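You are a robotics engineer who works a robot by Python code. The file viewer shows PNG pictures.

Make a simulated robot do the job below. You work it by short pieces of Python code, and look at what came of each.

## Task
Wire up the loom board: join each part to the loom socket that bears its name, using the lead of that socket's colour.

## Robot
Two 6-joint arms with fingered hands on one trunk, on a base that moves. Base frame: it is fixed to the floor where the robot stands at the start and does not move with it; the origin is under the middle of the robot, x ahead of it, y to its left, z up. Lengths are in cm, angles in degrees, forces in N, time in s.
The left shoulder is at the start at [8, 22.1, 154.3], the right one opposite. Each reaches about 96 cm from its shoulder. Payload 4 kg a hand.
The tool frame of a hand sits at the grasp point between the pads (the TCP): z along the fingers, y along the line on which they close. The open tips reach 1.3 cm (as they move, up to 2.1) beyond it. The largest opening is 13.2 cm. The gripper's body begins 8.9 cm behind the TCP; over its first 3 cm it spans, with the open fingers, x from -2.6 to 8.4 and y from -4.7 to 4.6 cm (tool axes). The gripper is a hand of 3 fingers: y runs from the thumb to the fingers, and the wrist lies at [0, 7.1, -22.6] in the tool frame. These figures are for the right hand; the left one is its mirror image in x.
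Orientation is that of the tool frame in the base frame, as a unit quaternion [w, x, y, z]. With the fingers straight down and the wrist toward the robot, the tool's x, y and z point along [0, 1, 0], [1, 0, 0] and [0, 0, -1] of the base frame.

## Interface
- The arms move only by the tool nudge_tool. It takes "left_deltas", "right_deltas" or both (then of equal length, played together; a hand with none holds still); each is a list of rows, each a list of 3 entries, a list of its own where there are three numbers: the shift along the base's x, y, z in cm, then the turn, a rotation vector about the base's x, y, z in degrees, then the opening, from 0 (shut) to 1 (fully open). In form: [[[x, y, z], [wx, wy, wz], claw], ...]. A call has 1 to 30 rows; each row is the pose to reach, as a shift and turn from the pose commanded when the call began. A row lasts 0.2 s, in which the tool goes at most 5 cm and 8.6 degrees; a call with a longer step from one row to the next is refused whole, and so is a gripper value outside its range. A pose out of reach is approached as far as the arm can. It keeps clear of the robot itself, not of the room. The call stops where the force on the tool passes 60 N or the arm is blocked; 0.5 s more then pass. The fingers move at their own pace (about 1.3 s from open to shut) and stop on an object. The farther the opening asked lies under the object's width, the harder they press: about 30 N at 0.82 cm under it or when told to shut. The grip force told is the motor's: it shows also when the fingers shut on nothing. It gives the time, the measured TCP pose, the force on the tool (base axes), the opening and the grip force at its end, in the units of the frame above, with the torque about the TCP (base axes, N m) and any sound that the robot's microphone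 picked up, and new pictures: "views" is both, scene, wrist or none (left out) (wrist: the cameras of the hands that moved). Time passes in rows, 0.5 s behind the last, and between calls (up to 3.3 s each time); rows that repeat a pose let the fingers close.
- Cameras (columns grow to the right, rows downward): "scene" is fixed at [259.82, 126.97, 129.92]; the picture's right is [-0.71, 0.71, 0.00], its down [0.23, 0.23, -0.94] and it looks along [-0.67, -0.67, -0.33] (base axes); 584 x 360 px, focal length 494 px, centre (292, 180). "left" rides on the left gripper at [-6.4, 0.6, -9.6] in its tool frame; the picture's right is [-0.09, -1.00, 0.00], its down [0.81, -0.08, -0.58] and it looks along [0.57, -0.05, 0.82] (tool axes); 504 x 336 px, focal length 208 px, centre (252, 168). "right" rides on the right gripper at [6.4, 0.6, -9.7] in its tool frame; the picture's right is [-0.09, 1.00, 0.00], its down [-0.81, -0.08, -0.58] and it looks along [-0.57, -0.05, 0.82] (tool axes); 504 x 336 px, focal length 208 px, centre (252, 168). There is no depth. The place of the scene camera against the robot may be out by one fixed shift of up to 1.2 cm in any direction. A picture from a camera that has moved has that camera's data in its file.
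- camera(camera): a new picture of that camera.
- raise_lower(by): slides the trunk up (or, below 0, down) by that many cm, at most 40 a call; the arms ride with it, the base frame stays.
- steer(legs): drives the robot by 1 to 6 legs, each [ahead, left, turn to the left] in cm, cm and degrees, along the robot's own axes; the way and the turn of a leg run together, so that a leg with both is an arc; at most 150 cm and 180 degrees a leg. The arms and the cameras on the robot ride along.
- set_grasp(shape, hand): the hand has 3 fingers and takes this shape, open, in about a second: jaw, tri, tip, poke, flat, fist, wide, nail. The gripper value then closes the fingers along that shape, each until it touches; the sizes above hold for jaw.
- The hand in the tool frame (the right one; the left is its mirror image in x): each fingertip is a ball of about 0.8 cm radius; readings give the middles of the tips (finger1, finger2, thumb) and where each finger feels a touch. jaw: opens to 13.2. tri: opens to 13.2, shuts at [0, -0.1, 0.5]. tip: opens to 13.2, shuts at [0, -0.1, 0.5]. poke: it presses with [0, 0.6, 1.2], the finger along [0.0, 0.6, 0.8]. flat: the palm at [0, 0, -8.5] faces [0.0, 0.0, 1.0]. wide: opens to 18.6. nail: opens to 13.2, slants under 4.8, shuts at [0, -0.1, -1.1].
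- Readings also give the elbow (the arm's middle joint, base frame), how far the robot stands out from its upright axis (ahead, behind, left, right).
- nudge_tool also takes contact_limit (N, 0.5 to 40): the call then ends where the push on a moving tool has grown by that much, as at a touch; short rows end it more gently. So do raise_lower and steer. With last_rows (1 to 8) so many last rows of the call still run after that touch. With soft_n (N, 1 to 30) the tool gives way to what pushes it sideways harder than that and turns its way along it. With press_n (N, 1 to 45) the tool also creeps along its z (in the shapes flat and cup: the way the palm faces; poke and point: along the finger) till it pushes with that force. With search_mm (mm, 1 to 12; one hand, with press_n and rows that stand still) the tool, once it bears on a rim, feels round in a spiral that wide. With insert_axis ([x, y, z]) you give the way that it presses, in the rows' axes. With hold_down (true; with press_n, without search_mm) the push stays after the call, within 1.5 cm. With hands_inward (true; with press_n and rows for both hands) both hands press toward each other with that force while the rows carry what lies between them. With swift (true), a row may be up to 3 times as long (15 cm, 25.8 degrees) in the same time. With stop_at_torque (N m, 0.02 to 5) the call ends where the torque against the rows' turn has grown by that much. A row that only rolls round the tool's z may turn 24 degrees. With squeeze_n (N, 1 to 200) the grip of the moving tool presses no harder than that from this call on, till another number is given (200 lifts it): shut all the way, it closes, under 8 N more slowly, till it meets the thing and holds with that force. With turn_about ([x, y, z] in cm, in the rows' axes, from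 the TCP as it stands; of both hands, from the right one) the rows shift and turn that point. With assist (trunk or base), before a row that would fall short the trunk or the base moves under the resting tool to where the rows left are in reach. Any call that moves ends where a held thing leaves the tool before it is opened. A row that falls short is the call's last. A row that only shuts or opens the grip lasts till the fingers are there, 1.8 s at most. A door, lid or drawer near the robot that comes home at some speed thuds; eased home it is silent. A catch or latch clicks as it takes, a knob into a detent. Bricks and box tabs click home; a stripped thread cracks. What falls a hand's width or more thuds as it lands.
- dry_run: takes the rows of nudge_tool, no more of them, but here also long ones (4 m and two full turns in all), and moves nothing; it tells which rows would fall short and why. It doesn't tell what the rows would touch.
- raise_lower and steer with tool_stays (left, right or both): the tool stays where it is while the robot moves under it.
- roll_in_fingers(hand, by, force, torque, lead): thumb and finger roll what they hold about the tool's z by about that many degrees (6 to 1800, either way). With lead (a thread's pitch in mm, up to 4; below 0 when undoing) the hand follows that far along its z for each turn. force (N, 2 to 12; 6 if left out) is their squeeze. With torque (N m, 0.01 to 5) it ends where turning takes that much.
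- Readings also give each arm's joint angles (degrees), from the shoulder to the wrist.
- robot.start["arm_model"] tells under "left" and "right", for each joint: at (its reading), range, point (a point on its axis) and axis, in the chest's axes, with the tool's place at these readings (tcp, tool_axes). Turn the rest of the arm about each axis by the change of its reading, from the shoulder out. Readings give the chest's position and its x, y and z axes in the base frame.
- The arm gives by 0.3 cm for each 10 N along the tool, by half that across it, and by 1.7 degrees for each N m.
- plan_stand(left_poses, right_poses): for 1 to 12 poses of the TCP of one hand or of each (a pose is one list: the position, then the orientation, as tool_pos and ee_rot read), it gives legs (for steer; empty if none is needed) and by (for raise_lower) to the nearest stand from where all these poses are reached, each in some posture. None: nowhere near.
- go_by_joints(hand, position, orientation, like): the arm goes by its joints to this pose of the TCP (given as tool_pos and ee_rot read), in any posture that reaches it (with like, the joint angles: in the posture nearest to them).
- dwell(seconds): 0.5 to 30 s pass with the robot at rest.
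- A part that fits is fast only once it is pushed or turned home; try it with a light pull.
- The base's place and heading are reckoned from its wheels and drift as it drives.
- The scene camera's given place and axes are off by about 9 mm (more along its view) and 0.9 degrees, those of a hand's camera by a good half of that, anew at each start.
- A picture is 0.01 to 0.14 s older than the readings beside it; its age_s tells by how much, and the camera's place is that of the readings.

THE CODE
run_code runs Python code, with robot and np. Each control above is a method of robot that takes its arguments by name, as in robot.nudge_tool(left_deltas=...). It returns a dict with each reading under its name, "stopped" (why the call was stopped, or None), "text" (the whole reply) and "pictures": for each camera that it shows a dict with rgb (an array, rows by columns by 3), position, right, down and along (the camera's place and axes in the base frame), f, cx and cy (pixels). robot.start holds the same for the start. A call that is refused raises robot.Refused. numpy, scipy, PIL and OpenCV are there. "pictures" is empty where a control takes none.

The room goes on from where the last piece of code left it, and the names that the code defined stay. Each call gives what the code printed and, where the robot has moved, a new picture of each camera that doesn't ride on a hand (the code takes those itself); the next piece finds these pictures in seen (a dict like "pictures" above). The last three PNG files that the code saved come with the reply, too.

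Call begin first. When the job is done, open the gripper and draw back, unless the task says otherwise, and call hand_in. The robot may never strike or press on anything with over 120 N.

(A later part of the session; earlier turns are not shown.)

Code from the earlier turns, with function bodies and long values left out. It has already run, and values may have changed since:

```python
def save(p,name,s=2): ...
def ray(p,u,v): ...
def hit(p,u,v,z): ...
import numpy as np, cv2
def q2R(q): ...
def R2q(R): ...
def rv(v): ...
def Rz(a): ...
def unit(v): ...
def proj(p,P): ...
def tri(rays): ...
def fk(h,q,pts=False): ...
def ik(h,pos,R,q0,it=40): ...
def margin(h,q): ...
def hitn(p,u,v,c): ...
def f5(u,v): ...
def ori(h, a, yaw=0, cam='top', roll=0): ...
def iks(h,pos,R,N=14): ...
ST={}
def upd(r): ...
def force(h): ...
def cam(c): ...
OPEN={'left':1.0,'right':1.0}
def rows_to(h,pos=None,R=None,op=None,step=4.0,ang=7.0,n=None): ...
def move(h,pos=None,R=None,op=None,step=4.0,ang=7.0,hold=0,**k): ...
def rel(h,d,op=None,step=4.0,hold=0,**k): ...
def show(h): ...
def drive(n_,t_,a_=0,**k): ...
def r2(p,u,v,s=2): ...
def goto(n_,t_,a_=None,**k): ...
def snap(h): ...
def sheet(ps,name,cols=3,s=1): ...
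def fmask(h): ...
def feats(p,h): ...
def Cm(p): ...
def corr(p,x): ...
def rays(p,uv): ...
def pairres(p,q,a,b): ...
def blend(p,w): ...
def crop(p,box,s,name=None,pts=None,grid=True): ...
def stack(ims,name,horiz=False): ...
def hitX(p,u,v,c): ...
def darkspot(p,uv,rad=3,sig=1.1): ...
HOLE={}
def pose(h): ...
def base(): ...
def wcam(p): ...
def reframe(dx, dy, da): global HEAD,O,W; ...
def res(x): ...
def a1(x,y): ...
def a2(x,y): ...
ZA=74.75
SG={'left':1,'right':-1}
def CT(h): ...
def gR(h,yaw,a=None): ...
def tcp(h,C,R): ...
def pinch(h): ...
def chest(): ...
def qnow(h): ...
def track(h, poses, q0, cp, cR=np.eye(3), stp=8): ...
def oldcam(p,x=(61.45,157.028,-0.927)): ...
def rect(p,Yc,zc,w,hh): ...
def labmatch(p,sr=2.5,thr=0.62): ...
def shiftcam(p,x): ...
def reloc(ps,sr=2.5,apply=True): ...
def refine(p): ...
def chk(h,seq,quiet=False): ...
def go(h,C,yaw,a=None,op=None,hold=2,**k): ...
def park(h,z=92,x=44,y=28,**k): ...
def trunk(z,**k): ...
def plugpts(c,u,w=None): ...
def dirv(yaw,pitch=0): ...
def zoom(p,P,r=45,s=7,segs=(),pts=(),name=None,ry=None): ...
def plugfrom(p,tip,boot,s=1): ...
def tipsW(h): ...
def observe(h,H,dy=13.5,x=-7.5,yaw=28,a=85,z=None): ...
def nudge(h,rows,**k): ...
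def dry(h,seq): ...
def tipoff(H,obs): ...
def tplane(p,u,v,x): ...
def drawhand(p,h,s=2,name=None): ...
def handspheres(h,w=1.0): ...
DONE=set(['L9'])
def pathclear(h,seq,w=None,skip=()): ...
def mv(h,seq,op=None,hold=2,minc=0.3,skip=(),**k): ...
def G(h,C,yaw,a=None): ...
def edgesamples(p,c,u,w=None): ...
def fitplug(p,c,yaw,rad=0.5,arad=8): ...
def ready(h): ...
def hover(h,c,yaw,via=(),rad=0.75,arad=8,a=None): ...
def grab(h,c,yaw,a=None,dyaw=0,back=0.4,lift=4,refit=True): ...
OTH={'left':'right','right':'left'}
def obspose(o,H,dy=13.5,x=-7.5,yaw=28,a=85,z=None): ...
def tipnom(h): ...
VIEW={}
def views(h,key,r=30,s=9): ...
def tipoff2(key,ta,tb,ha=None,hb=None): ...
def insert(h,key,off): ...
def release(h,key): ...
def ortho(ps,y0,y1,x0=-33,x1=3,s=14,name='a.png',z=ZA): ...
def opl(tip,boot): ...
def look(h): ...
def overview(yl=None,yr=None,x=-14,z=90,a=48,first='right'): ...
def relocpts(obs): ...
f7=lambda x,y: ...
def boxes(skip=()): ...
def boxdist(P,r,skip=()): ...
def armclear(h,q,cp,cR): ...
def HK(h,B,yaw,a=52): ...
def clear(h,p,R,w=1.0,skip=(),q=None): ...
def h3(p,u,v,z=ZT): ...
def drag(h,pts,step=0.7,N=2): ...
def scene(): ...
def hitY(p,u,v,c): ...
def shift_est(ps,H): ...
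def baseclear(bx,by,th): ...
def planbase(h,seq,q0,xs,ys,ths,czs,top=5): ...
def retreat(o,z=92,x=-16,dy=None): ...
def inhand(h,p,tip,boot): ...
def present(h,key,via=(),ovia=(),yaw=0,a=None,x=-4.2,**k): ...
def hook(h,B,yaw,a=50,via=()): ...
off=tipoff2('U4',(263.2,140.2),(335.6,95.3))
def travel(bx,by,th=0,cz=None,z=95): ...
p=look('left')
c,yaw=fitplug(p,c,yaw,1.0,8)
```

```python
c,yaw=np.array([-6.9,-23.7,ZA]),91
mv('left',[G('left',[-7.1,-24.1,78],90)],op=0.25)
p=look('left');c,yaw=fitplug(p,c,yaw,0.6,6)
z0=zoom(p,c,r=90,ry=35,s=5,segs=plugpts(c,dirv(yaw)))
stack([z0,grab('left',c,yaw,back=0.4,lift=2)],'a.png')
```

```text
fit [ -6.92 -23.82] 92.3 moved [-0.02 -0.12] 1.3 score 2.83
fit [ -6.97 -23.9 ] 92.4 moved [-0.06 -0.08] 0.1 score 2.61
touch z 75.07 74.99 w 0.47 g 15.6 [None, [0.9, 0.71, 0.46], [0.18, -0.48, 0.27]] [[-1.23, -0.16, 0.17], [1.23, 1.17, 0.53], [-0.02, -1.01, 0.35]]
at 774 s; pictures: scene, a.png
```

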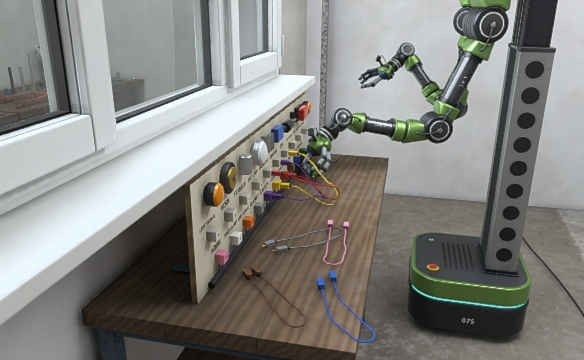

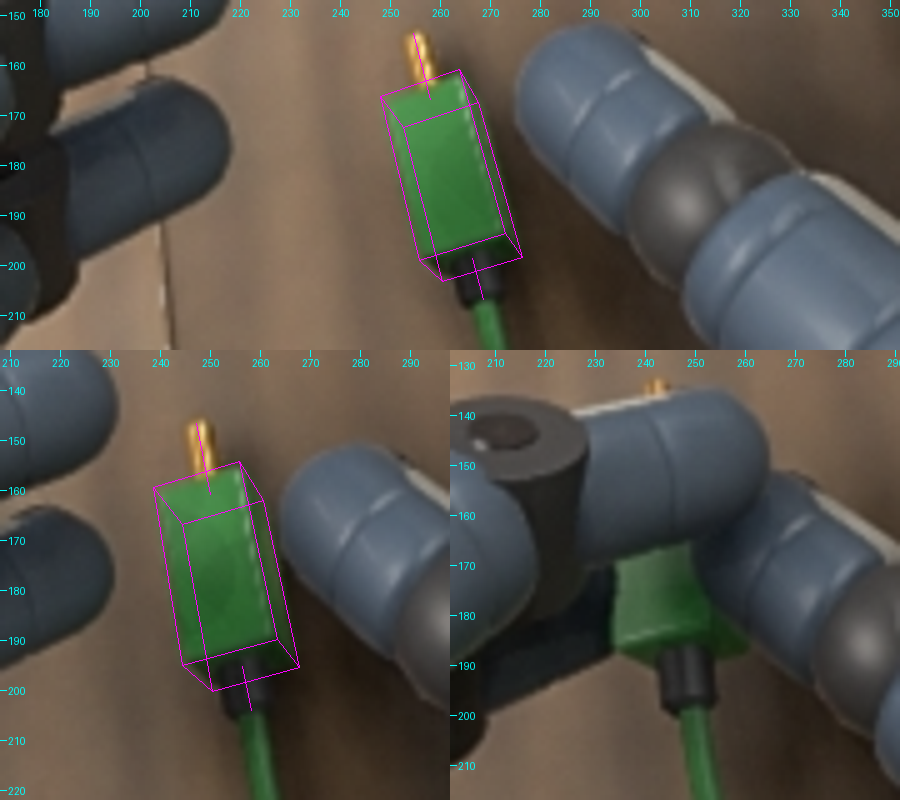

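```python
def putdown(h,C,yaw,via=()):
    mv(h,list(via)+[G(h,[C[0],C[1],76.5],yaw)],step=2,skip=('table',))
    upd(robot.nudge_tool(**{h+'_deltas':[[[0,0,-0.15*(i+1)],[0,0,0],0.0] for i in range(12)]},contact_limit=2));print('down at',pinch(h).round(2))
    rel(h,[0,0,0.25],op=0.1,hold=2);rel(h,[0,0,0.25],op=0.17,hold=2);rel(h,[0,0,5],step=1)
putdown('left',(-24.5,-27),103,via=[G('left',[-14,-27,82],95),G('left',[-24.5,-26,82],103)])
mv('left',[G('left',[-20,-30,88],60),(np.array([-16,-36,92.]),ori('left',48,5))],op=1.0)
ortho([look('left')],-60,-10,s=16)
```

```text
down at [-24.5  -27.19  74.97]
at 791 s; pictures: scene, a.png
```

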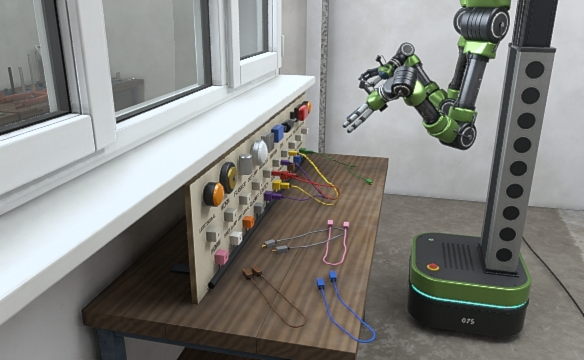

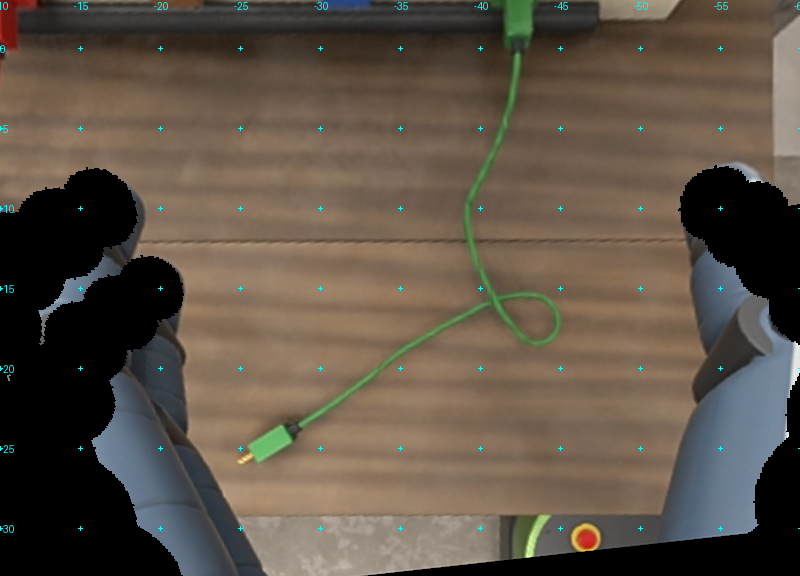

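```python
c,yaw=np.array([-21.9,36.1,ZA]),-76
seq=[G('left',[-18,45,88],-20),G('left',[-20,40,84],-50),G('left',c-0.4*dirv(yaw)+[0,0,4.5],yaw),G('left',c-0.4*dirv(yaw)+[0,0,0.2],yaw)]
o=planbase('left',seq,[-20,10,0,100,40,-60,50],[-80,-72,-64],[40,50,60,70,80],[-30,-15,0],[126,134,142])
```

```text
((-64, 80, -30, 134), 44, 54, (9.9, 'table', 8), array([-27.,  17.,  63.,  53., -66.,   9.]))
((-64, 70, 0, 134), 37, 51, (9.9, 'table', 8), array([-45.,  25.,  51.,  54., -72.,  -1.]))
((-64, 80, -15, 126), 37, 64, (9.9, 'table', 8), array([-40.,  25.,  64.,  50., -73.,  16.]))
((-72, 80, -30, 134), 41, 47, (9.9, 'table', 8), array([-19.,  27.,  47.,  55., -68.,   0.]))
((-64, 70, -15, 134), 37, 55, (9.9, 'table', 8), array([-33.,  13.,  68.,  53., -74.,   5.]))
at 791 s; pictures: none, as the robot has not moved
```

```python
goto(-72,base()[1],0);trunk(133,tool_stays='both')
travel(-72,68,0)
reloc([look('right')],sr=3.5)
goto(-67,68,0)
mv('right',[G('right',[-17,14,95],0)])
reloc([look('right')]);print(base())
p,c,yaw=hover('left',c,yaw,via=[G('left',[-16,55,90],-20),G('left',[-20,42,85],-55)])
z0=zoom(p,c,r=90,ry=45,s=5,segs=plugpts(c,dirv(yaw)))
stack([z0,grab('left',c,yaw,back=0.45)],'a.png')
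```

```text
reloc 8 [-0.03 -2.11  0.77] res 0.05; reloc 7 [ 0.02 -0.    0.04] res 0.02; 
DRY right hand would fall short: row 1 (row 1: joint 5 at its end (1 is at the shoulder); short by 5.6 cm and 0.0 degrees; the last pose is in reach with the trunk moved by 5.0 cm; with assist the robot looks for a place from which the rows are in reach)
Traceback (most recent call last):
  File "code97", line 6, in <module>
    mv('right',[G('right',[-17,14,95],0)])
    ~~^^^^^^^^^^^^^^^^^^^^^^^^^^^^^^^^^^^^
AssertionError: dry
at 806 s; pictures: scene
```

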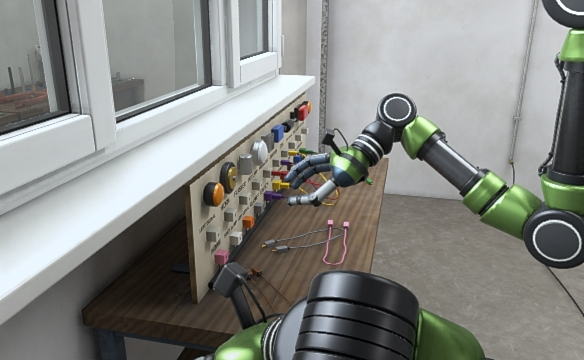

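```python
reloc([look('right')]);print(base())
mv('right',[G('right',[-18,12,96],-28,70)])
p,c,yaw=hover('left',c,yaw,via=[G('left',[-16,55,90],-20),G('left',[-20,42,85],-55)])
z0=zoom(p,c,r=90,ry=45,s=5,segs=plugpts(c,dirv(yaw)))
stack([z0,grab('left',c,yaw,back=0.45)],'a.png')
```

```text
reloc 7 [-0.12 -0.12 -0.18] res 0.1; reloc 7 [-0.   -0.    0.01] res 0.09; 
[-67.521  68.109   0.509]
fit [-22.24  35.81] -74.9 moved [-0.34 -0.29] 1.1 score 3.13
fit [-22.23  36.01] -74.2 moved [0.01 0.2 ] 0.7 score 2.7
touch z 75.17 75.04 w 0.31 g 14.8 [None, [0.84, 0.83, 0.49], [0.25, -0.34, 0.29]] [[-1.2, 0.04, 0.19], [1.28, 1.3, 0.66], [-0.03, -0.76, 0.29]]
at 826 s; pictures: scene, a.png
```

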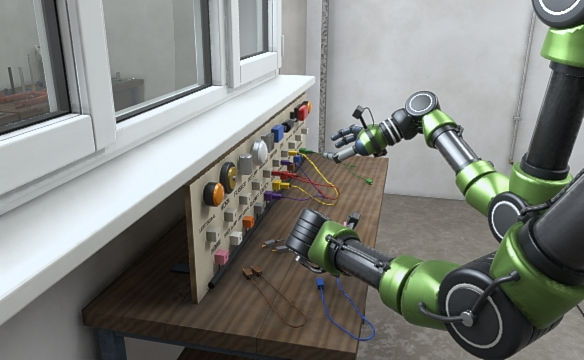

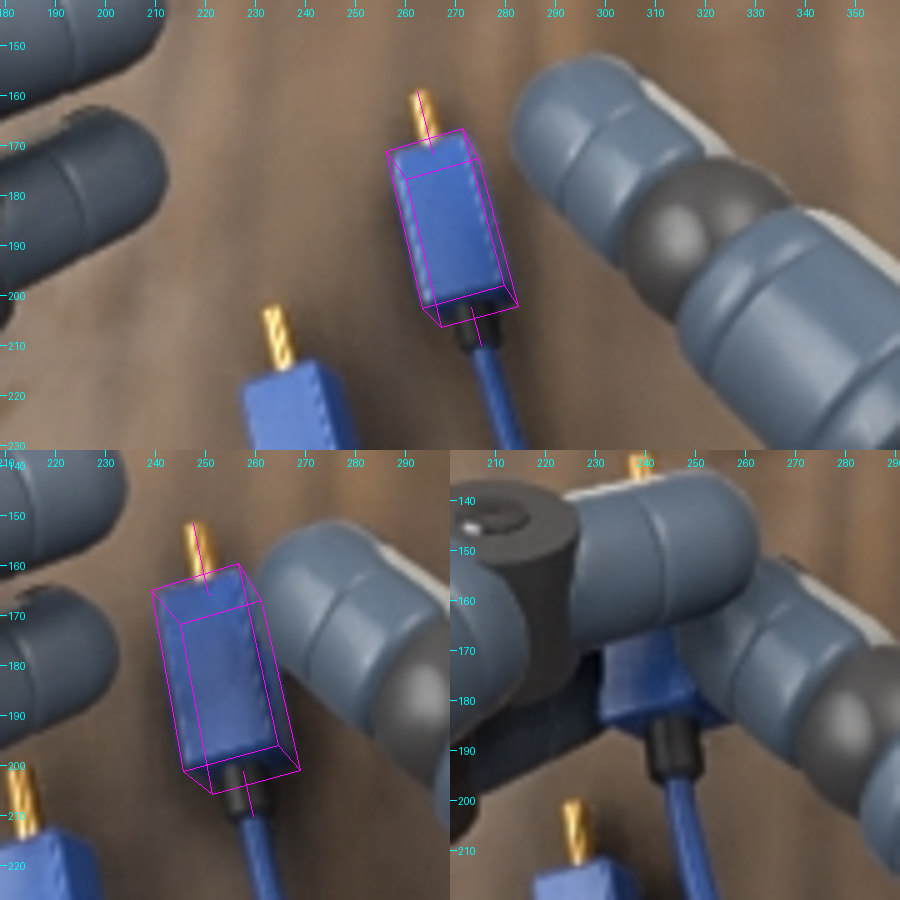

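```python
mv('left',[G('left',[-19,40,88],-55)],step=2,ang=5)
trunk(152)
mv('left',[G('left',[-16,46,115],-25),G('left',[-16,50,124],-10)],step=1.5,ang=4)
b=base()
mv('right',[G('right',[b[0]+53,b[1]-28,106],0)])
goto(-88,68,0)
mv('left',[G('left',[-30,88,124],0)],step=2.5)
goto(-88,-46,0)
print(base(),pinch('left'),ST['left_width'])
```

```text
[-89.417 -45.097  -1.691] [-31.934 -27.126 124.251] 0.31
at 851 s; pictures: scene
```

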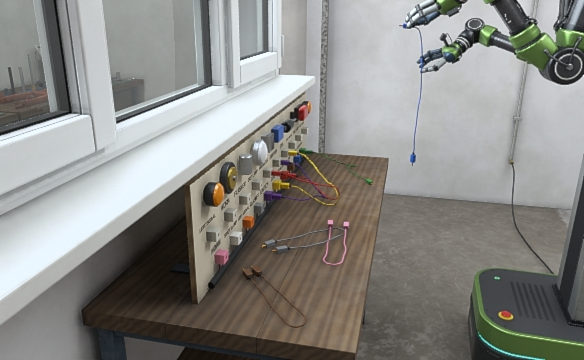

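```python
goto(-73,-50,0)
mv('right',[G('right',[-17,-58,98],10,70)])
reloc([look('right')],sr=3.5);print(base())
mv('left',[G('left',[-17,-12,123],0)],step=1.2)
upd(robot.dwell(seconds=3))
sc=scene();crop(sc,(280,120,400,240),6,'a.png',pts=proj(sc,[[-21.5,-12,74.1],[-21.5,-12,80]]))
```

```text
reloc 4 [1.02 2.75 0.72] res 0.15; reloc 4 [ 0.1  -0.02 -0.15] res 0.06; 
[-74.487 -52.168  -0.565]
at 866 s; pictures: scene, a.png
```

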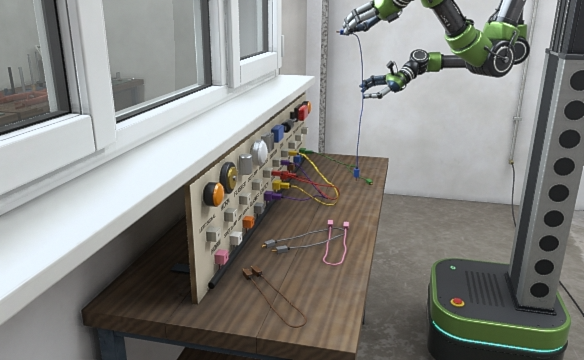

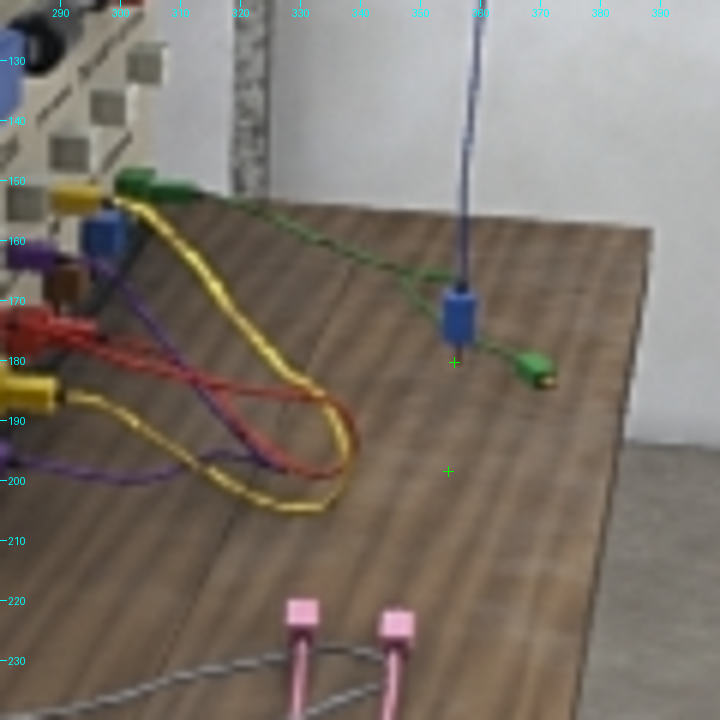

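```python
mv('right',[G('right',[-17,-70,98],0,70)])
mv('left',[G('left',[-17,-12,117.2],0),G('left',[-16,-22,111],0),G('left',[-14,-31,103],0)],step=1.0)
trunk(133,tool_stays='both')
mv('left',[G('left',[-13,-37,93],0),G('left',[-11,-34,85],0)],step=1.2)
present('left','L8')
```

```text
shift 9 [-0.07 -0.2 ]
grip 14.7
nominal tip-hole [-1.58  0.2  -0.3 ] pred own [[236.4, 115.0], [238.5, 137.0]] other [[179.5, 127.7], [168.9, 136.8]]
a hole (array([235.1, 114.9]), np.float64(0.45)) b hole (array([179.1, 127.1]), np.float64(0.26))
at 888 s; pictures: scene, a.png
```

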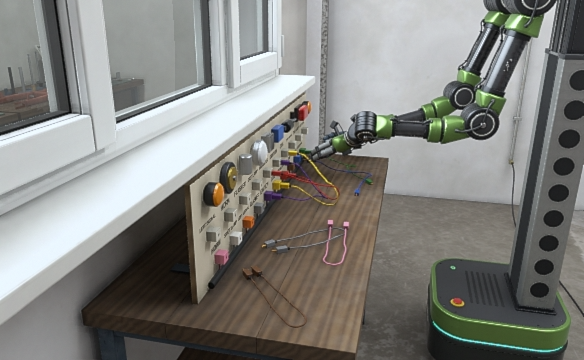

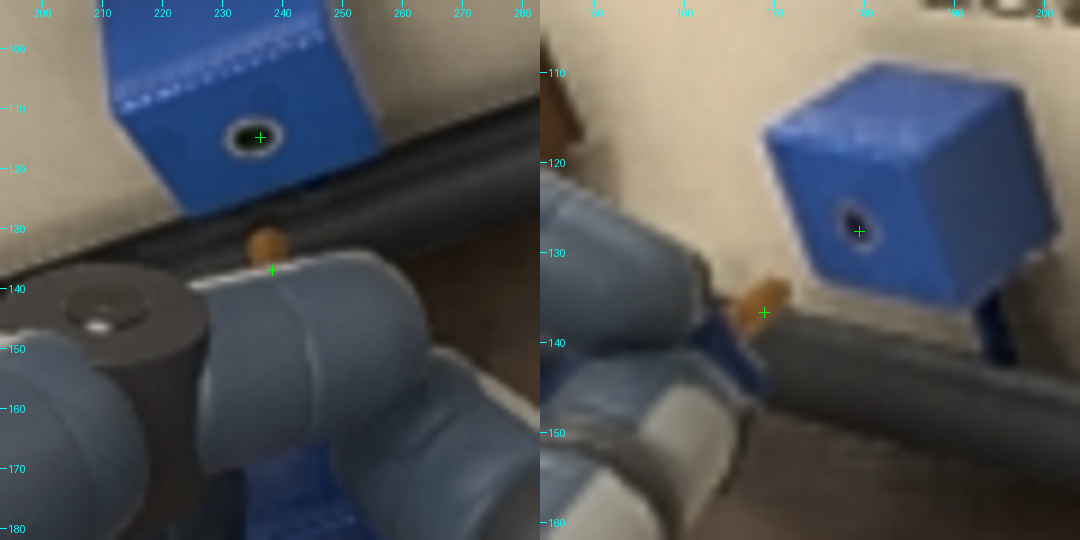

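```python
off=tipoff2('L8',(237.2,131.5),(170.8,133.8))
def pinpitch(key,off,base_uv):
    b=VIEW['b'];H=HOLE[key];d=proj(b,H)-b['hole'];T=H+off
    B=hitY(b,*(np.array(base_uv)+d),T[1]);u=T-B;pt=np.degrees(np.arctan2(u[2],u[0]));print('pin vec',u.round(2),'pitch',round(pt,1));return pt
pinpitch('L8',off,(165.6,138.6))
print(HOLE['L8']+off-pinch('left'))
zoom(VIEW['b'],HOLE['L8']+off,r=20,s=14,segs=[(HOLE['L8']+off,HOLE['L8']+off-[1.2,0,0])],name='a.png')
```

```text
tip-hole [-1.27  0.1  -0.16] [0.0, 0.0]
pin vec [0.83 0.   0.12] pitch 8.2
[ 3.109 -0.107 -0.07 ]
at 888 s; pictures: a.png
```

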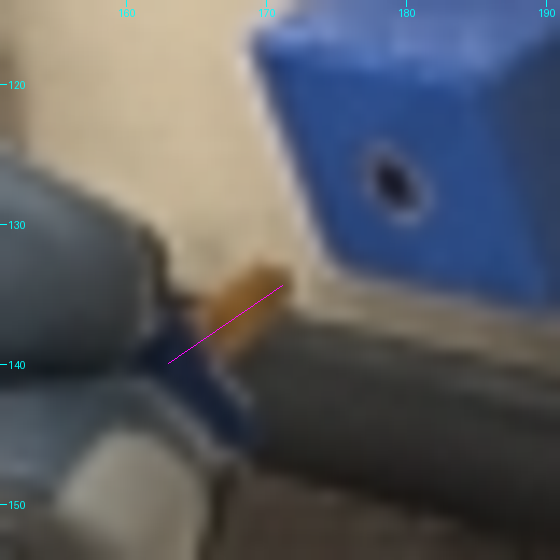

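```python
if insert('left','L8',off):
    im=release('left','L8');im.save('b.png')
    retreat('right')
    mv('left',[G('left',[-12,-30,92],0),(np.array([-17,-24,93.]),ori('left',45,5))],op=0.3);rel('left',[0,0,0],op=1,hold=1)
    ortho([look('left')],-52,2,s=16)
else: views('left','L8')
```

```text
depth 0.79 F [-1.8  1.1  0.4] heard None stop True
depth 1.32 F [-9.2  1.7  1.2] heard snap stop False
pull [ 2.1 -0.7  0.1] moved -0.26
at 909 s; pictures: scene, b.png, a.png
```

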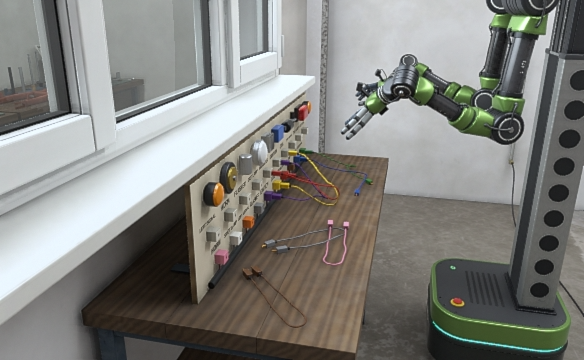

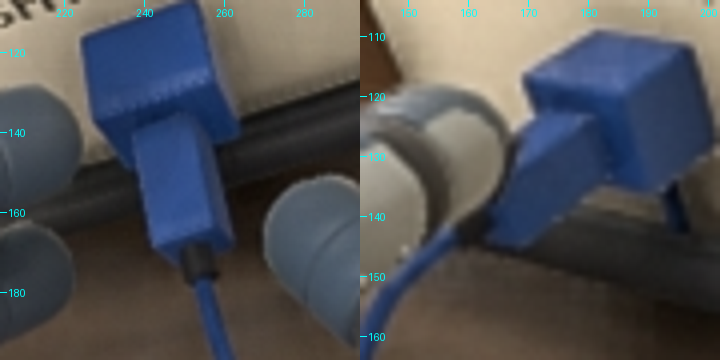

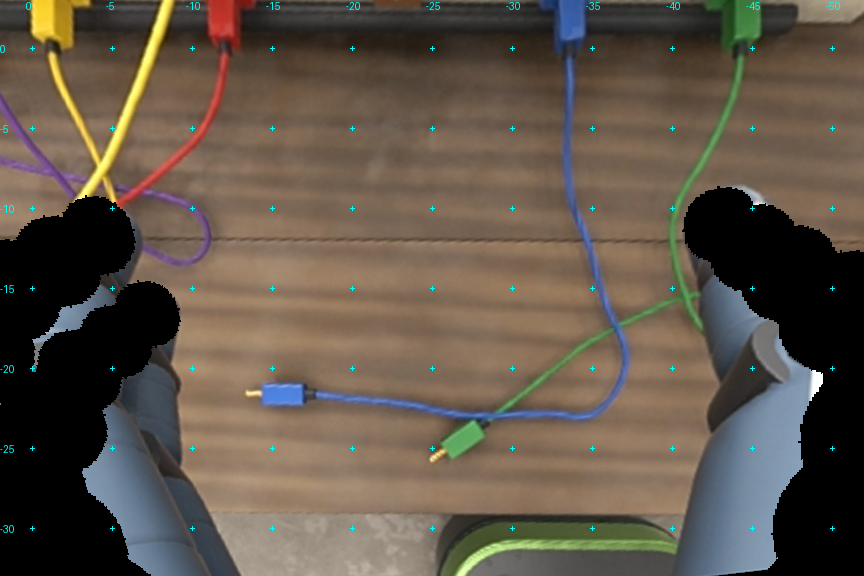

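```python
c,yaw=opl((247,394),(316,394))
mv('left',[G('left',[-17,-20,89],35)],op=0.3)
goto(-71,-67,0,tool_stays='left');trunk(127,tool_stays='both')
reloc([look('left')])
p,c,yaw=hover('left',c,yaw,via=[G('left',[-21,-18,84],75)])
z0=zoom(p,c,r=90,ry=25,s=5,segs=plugpts(c,dirv(yaw)))
stack([z0,grab('left',c,yaw,back=0.45)],'b.png')
mv('left',[G('left',[-19,-19,88],70)],ang=6,step=2.5)
trunk(137)
mv('left',[G('left',[-16,-30,97],30),G('left',[-14,-46,94],0)],ang=6,step=2.5)
present('left','U9')
```

```text
plug [-21.62 -15.89  74.75] 90.0 len 4.31
reloc 4 [ 0.09  0.28 -0.51] res 0.05; reloc 3 [ 0.03 -0.   -0.1 ] res 0.05; 
fit [-21.76 -16.02] 90.3 moved [-0.14 -0.12] 0.3 score 3.32
fit [-21.75 -15.9 ] 90.1 moved [0.02 0.12] -0.2 score 3.03
touch z 75.16 74.81 w 0.29 g 14.8 [None, [0.9, 0.78, 0.49], [0.16, -0.35, 0.33]] [[-1.13, 0.0, 0.12], [1.18, 1.23, 0.57], [-0.02, -0.9, 0.25]]
shift 8 [ 0.04 -0.02]
grip 15.2
nominal tip-hole [-1.36 -0.38 -0.08] pred own [[233.5, 120.8], [241.9, 135.7]] other [[173.3, 96.0], [166.7, 102.3]]
a hole (array([232.4, 120.1]), np.float64(0.69)) b hole (array([172.9,  95.1]), np.float64(0.61))
at 944 s; pictures: scene, b.png, a.png
```

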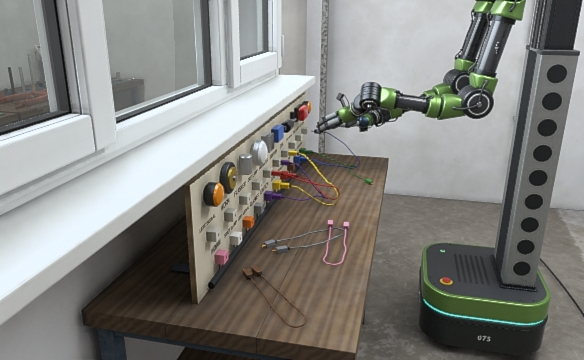

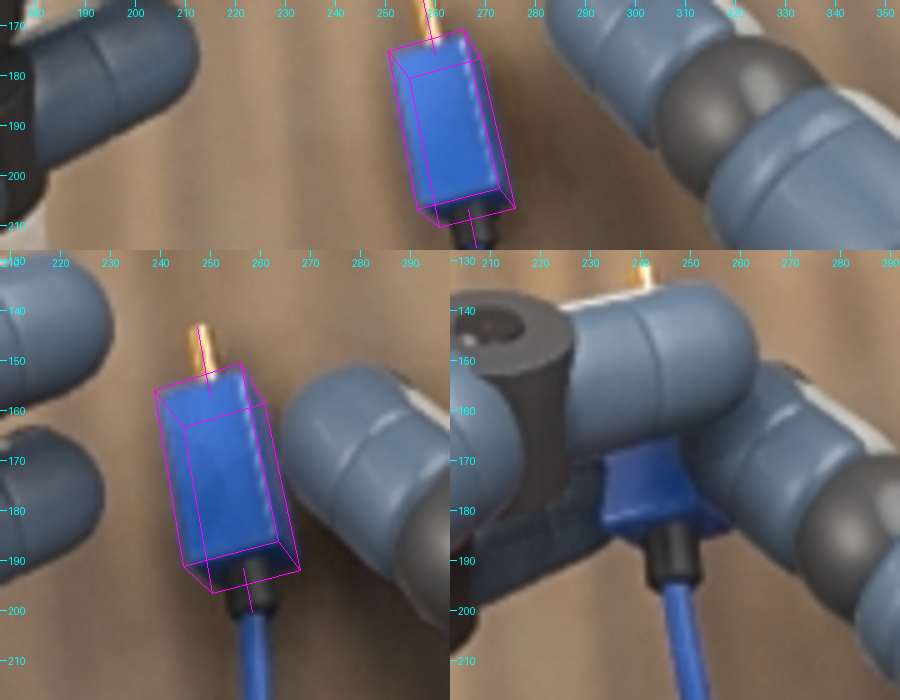

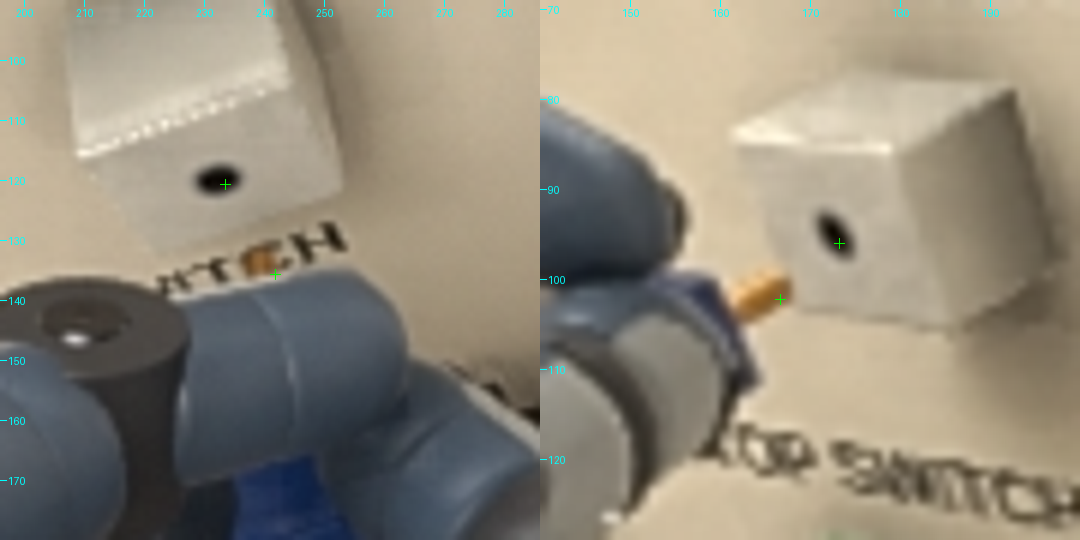

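```python
def finish(h,key,ta,tb,**k):
    off=tipoff2(key,ta,tb,**k)
    if insert(h,key,off): release(h,key).save('b.png');return True
    rel(h,[-0.8,0,0],step=0.3,hold=3);views(h,key);return False
finish('left','U9',(239.3,132.4),(167.1,100.6))
```

```text
tip-hole [-1.16 -0.31 -0.07] [0.02, 0.02]
depth 0.73 F [-2.8 -1.3 -0.5] heard None stop True
depth 1.41 F [-8.3 -1.2  1.9] heard snap stop False
pull [ 2.1 -0.3  1.7] moved -0.13
at 957 s; pictures: scene, a.png, b.png
```

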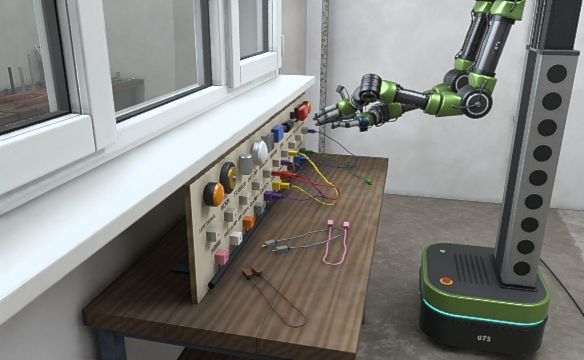

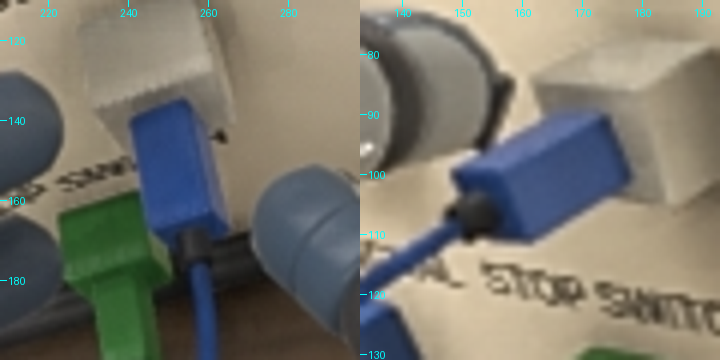

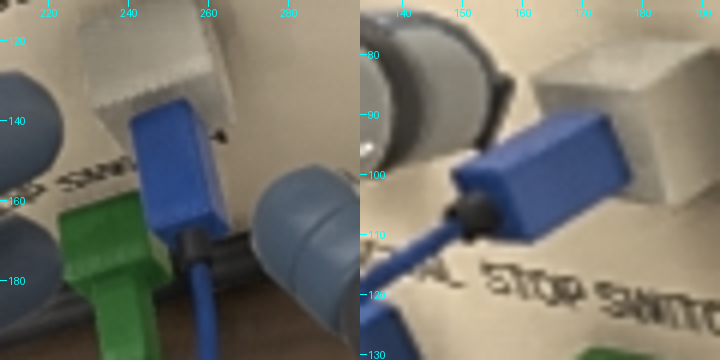

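```python
def release(h,key):
    x0=pinch(h)[0]
    for i in range(4):
        F=force(h)[0]
        if F>1.2: break
        rel(h,[-float(np.clip((2.2-F)*0.04,0.08,0.45)),0,0],step=0.15,hold=3)
    print('pull',force(h).round(1),'moved',round(pinch(h)[0]-x0,2))
    rel(h,[0.08,0,0],op=0.2,hold=3)
    rel(h,[-2.2,0,2.8],step=1.0,hold=1)
    DONE.add(key);H=HOLE[key]
    a=look(h);b=look(OTH[h])
    return stack([zoom(a,H+[-1.3,0,0],r=45,s=3),zoom(b,H+[-1.3,0,0],r=30,s=4)],None,True)
retreat('right');mv('left',[G('left',[-13,-43,94],0)],op=0.3)
travel(-72,45,0,133)
reloc([look('right')],sr=3.5);print(base())
mv('right',[G('right',[-17,0,96],-20,68)])
mv('left',[G('left',[-14,55,90],-15),G('left',[-9,43,81],-35,52)],op=0.4)
p=look('left');reloc([look('right')]);p=look('left')
ortho([p],30,58,x0=-22,x1=2,s=28)
```

```text
reloc 9 [-0.01 -1.27  0.33] res 0.16; reloc 8 [-0.    0.    0.01] res 0.14; 
[-70.063  45.266  -1.886]
reloc 8 [0.01 0.06 0.07] res 0.18; reloc 8 [-0.   -0.    0.01] res 0.17;
at 975 s; pictures: scene, a.png
```

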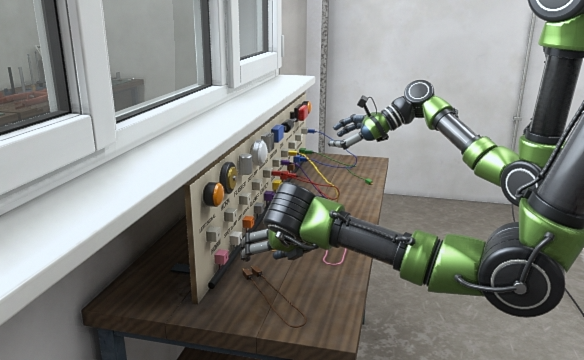

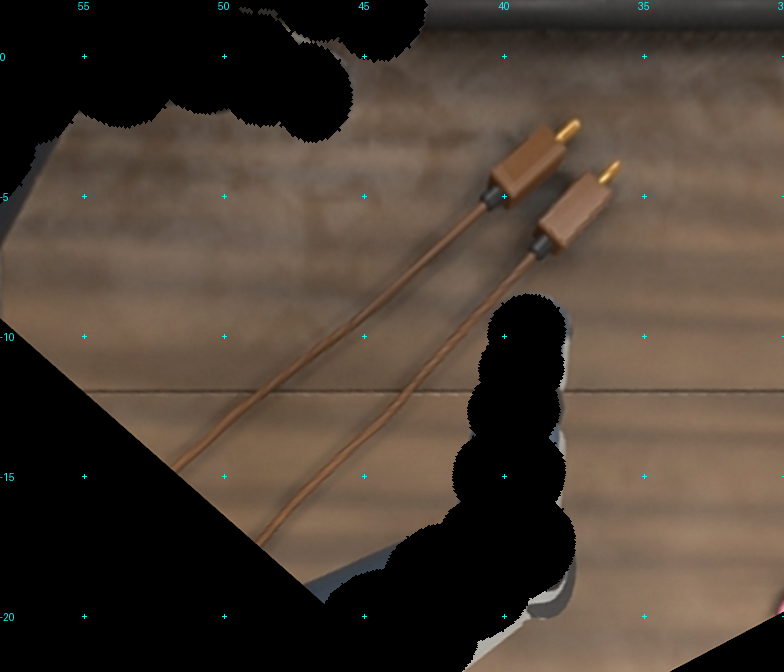

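```python
hook('left',(-7.8,41.7),-25,a=50)
drag('left',[(-0.2,-1.0),(-3.2,-4.2)],step=0.4,N=1.5)
rel('left',[0.3,0.3,3],step=1)
mv('left',[G('left',[-9,38,80],-15)],op=0.4)
p=look('left');ortho([p],28,50,x0=-20,x1=2,s=28)
```

```text
hook at [-8.6  41.32 74.92]
[-11.604  37.077  74.894] [ 0.308 -0.441  0.   ] None
at 986 s; pictures: scene, a.png
```

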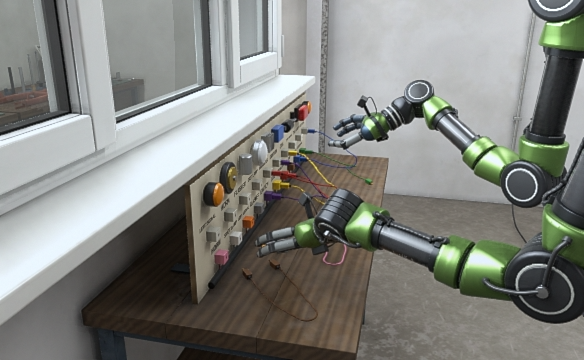

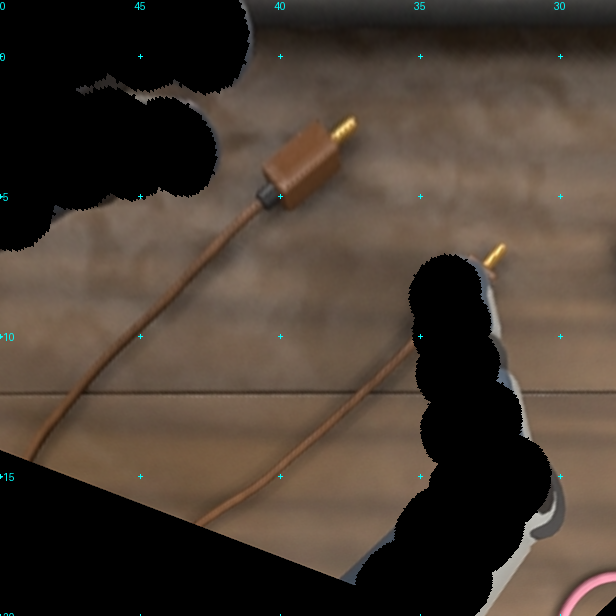

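```python
p,c,yaw=hover('left',np.array([-8.7,33.5,ZA]),-36,rad=0.6,arad=12)
z0=zoom(p,c,r=90,ry=35,s=5,segs=plugpts(c,dirv(yaw)),name='a.png')
```

```text
fit [-8.76 33.65] -42.7 moved [-0.06  0.15] -6.7 score 1.97
at 988 s; pictures: scene, a.png
```

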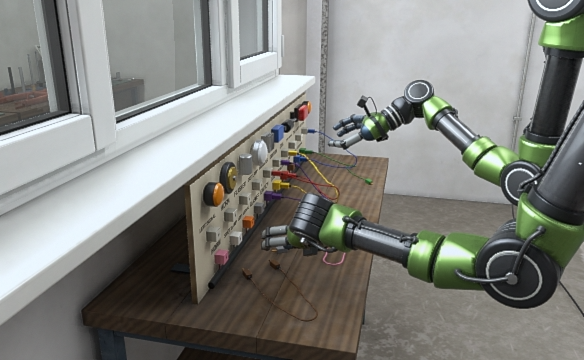

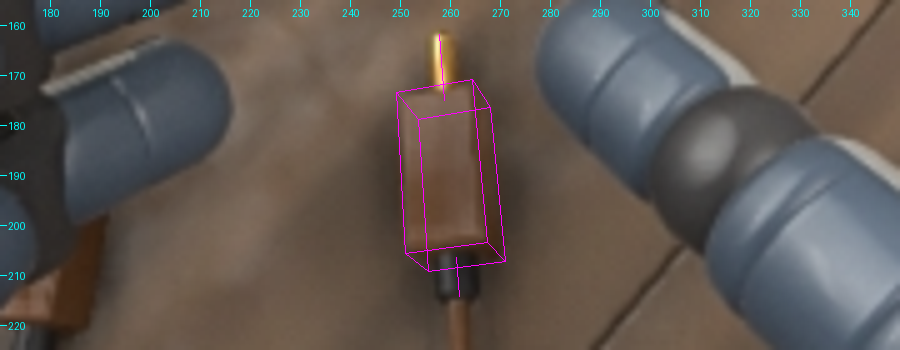

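```python
grab('left',c,yaw,back=0.45).save('b.png')
mv('left',[G('left',[-13,40,88],-30)],step=2,ang=5)
trunk(152)
mv('left',[G('left',[-13,44,115],-15),G('left',[-13,46,124],-5)],step=1.2,ang=4)
b=base()
mv('right',[G('right',[b[0]+53,b[1]-28,106],0)])
goto(-88,b[1],0)
mv('left',[G('left',[-30,b[1]+22,124],0)],step=2.5)
goto(-88,-46,0)
goto(-73,-48,0)
mv('right',[G('right',[-17,-58,98],10,70)])
reloc([look('right')],sr=3.5);print(base())
mv('left',[G('left',[-19,-6,123],0)],step=1.2)
upd(robot.dwell(seconds=3))
sc=scene();crop(sc,(280,120,400,240),6,'a.png',pts=proj(sc,[[-23.5,-6,74.1],[-23.5,-6,80]]))
```

```text
fit [-8.73 33.61] -42.4 moved [ 0.03 -0.03] 0.4 score 1.87
touch z 75.13 75.06 w 0.3 g 14.8 [None, [0.88, 0.86, 0.48], [0.15, -0.28, 0.39]] [[-1.24, 0.06, 0.09], [1.21, 1.33, 0.67], [-0.02, -0.83, 0.35]]
reloc 4 [-0.33  2.2   0.76] res 0.16; reloc 3 [-0.02  0.01  0.05] res 0.11; 
[-73.578 -48.868  -1.083]
DRY left hand would fall short: row 1 (row 1: joint 5 at its end (1 is at the shoulder); short by 1.1 cm and 1.0 degrees; the last pose is in reach with the trunk moved by 5.0 cm; with assist the robot looks for a place from which the rows are in reach)
Traceback (most recent call last):
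  File "code109", line 14, in <module>
    mv('left',[G('left',[-19,-6,123],0)],step=1.2)
    ~~^^^^^^^^^^^^^^^^^^^^^^^^^^^^^^^^^^^^^^^^^^^^
AssertionError: dry
at 1024 s; pictures: scene, a.png, b.png
```

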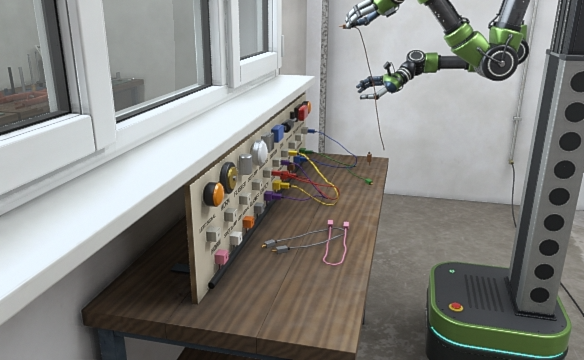

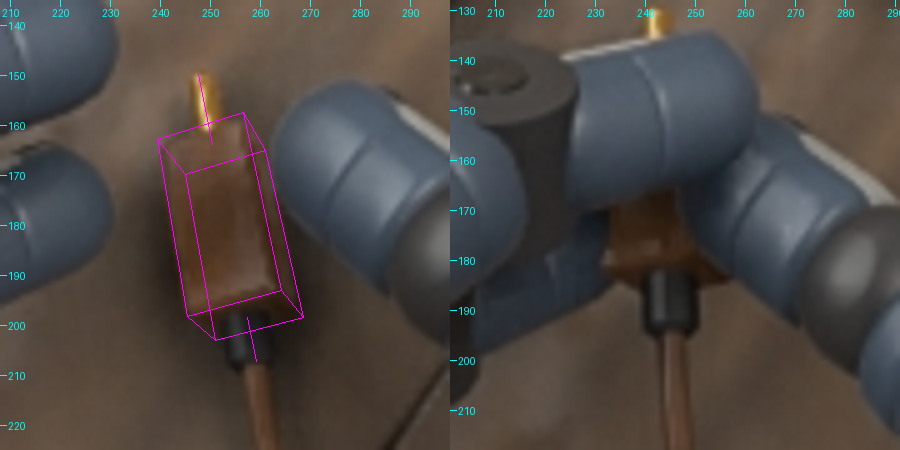

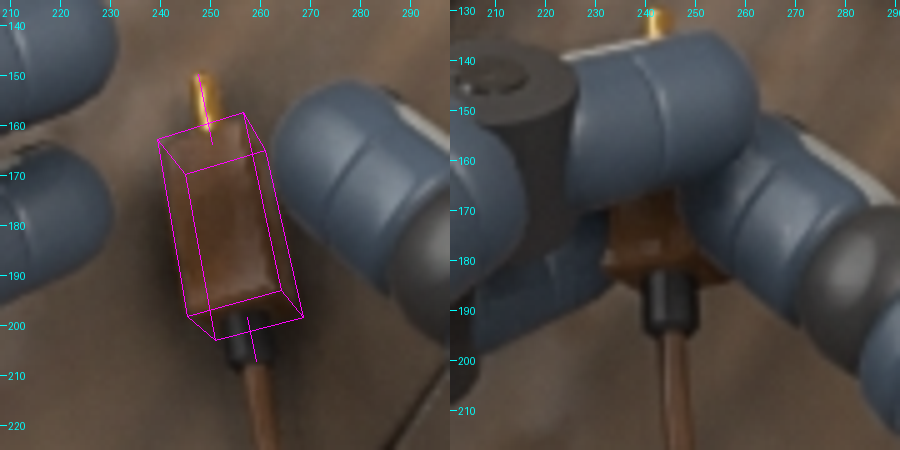

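```python
sc=scene();im1=crop(sc,(330,10,420,200),5)
upd(robot.dwell(seconds=2));sc=scene();im2=crop(sc,(330,10,420,200),5)
stack([im1,im2],'a.png',True);print(pinch('left'),force('left'))
```

```text
[-15.736 -27.374 123.881] [-0.112 -0.166 -0.5  ]
at 1029 s; pictures: scene, a.png
```

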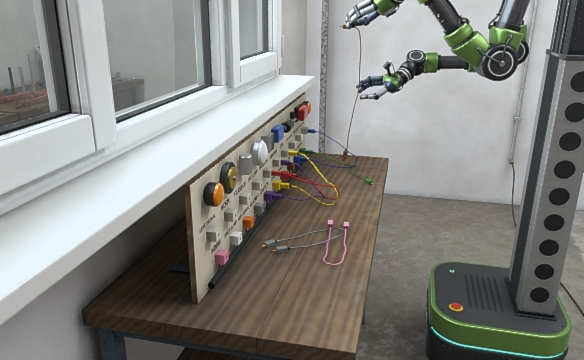

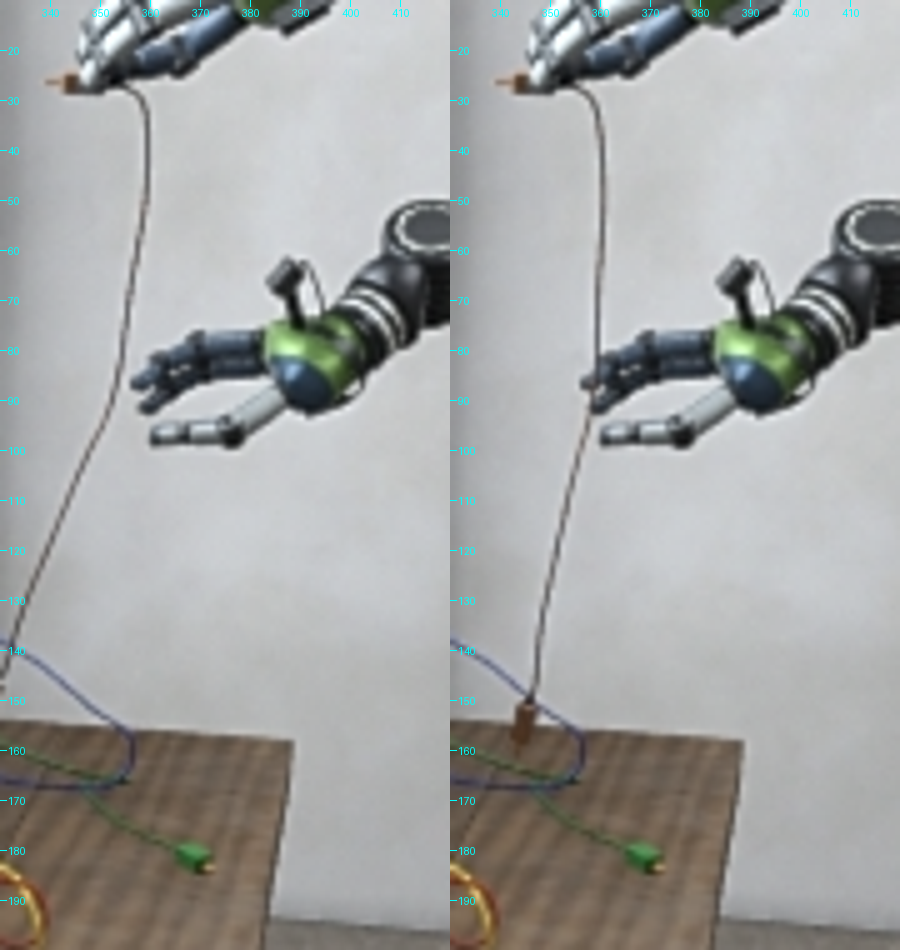

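```python
goto(-74,-41,0)
mv('left',[G('left',[-18.5,-5,123.5],0)],step=0.8)
upd(robot.dwell(seconds=20))
ims=[]
for k in range(3):
    upd(robot.dwell(seconds=0.5));sc=scene();ims.append(crop(sc,(320,140,400,230),4,pts=proj(sc,[[-23,-5,74.1],[-23,-5,80]])))
stack(ims,'a.png',True)
```

```text
at 1060 s; pictures: scene, a.png
```

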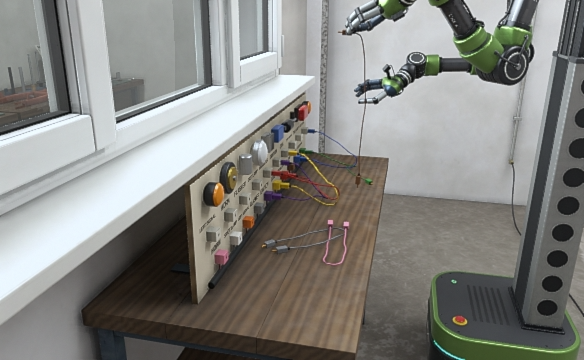

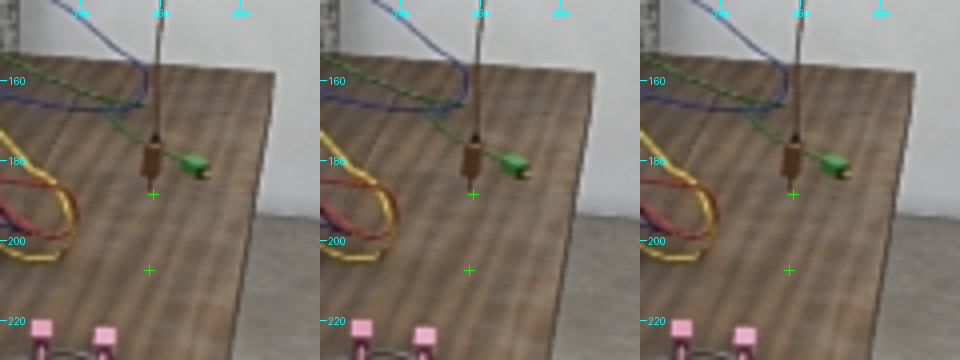

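```python
mv('right',[G('right',[-17,-64,98],0,70)])
mv('left',[G('left',[-18.5,-5,117.2],0),G('left',[-17.5,-15,111],0),G('left',[-14,-23,103],0)],step=1.0)
trunk(135,tool_stays='both')
mv('left',[G('left',[-12,-27,93],0),G('left',[-11,-24,85],0)],step=1.2)
def present(h,key,via=(),ovia=(),yaw=0,a=None,x=-4.1,ok={}):
    H=HOLE[key];o=OTH[h]
    mv(h,list(via)+[G(h,H+[-7.5,0,1.5],yaw,a)],ang=6,step=3)
    mv(o,list(ovia)+[obspose(o,H,**ok)],op=0.0)
    shift_est([look(h),look(o)],H)
    mv(h,[G(h,H+[x,0,0.22],yaw,a)],step=2)
    print('grip',ST[h+'_gripper_force'])
    return views(h,key)
present('left','L7',ok=dict(z=90,x=-6.5,dy=14,a=78))
```

```text
shift 9 [ 0.11 -0.19]
grip 15.0
nominal tip-hole [-1.3  -0.05  0.  ] pred own [[238.4, 121.1], [241.7, 136.4]] other [[188.7, 162.9], [182.7, 169.6]]
a hole (array([237.6, 121.4]), np.float64(0.31)) b hole (array([188.9, 162.1]), np.float64(0.07))
at 1083 s; pictures: scene, a.png
```

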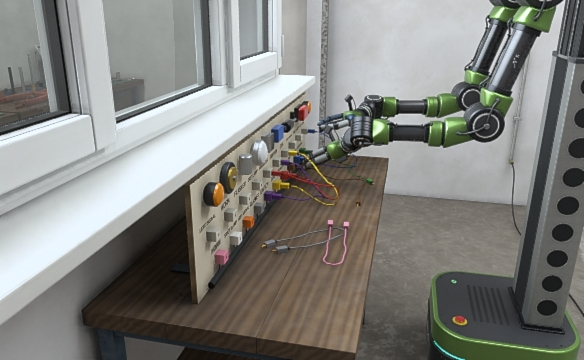

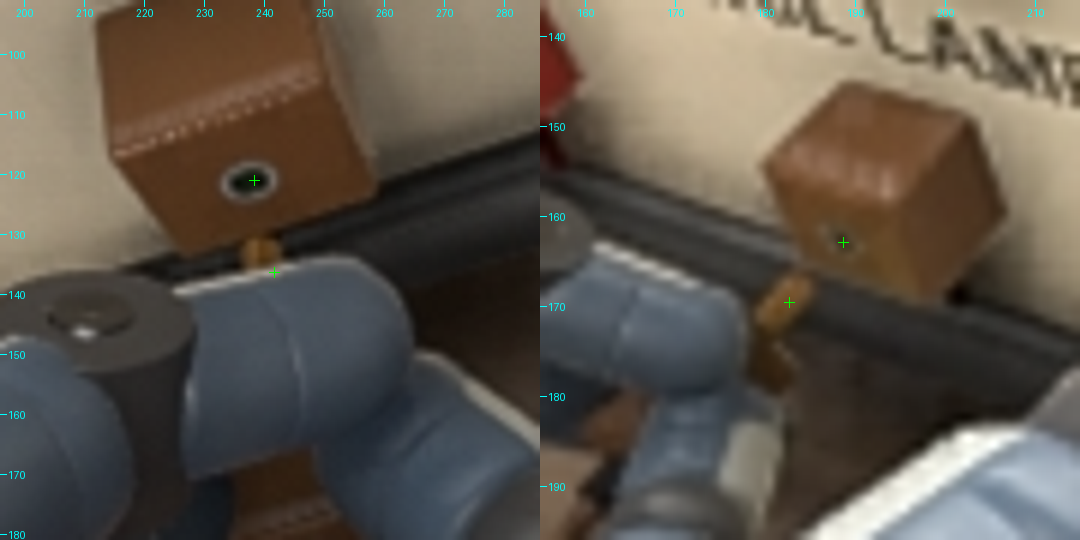

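```python
if finish('left','L7',(239.3,132.0),(184.1,167.2),hb=(188.2,162.4)):
    retreat('right',z=95)
    mv('left',[G('left',[-12,-23,92],0),(np.array([-18,-18,93.]),ori('left',45,5))],op=0.3);rel('left',[0,0,0],op=1,hold=1)
    ortho([look('left')],-48,6,s=16)
```

```text
tip-hole [-0.87  0.03 -0.08] [0.02, 0.02]
depth 0.69 F [-1.9  0.4  0.2] heard None stop True
depth 1.19 F [-8.6 -1.5  1.2] heard snap stop False
pull [ 1.8 -0.   0.5] moved -0.02
at 1105 s; pictures: scene, b.png, a.png
```

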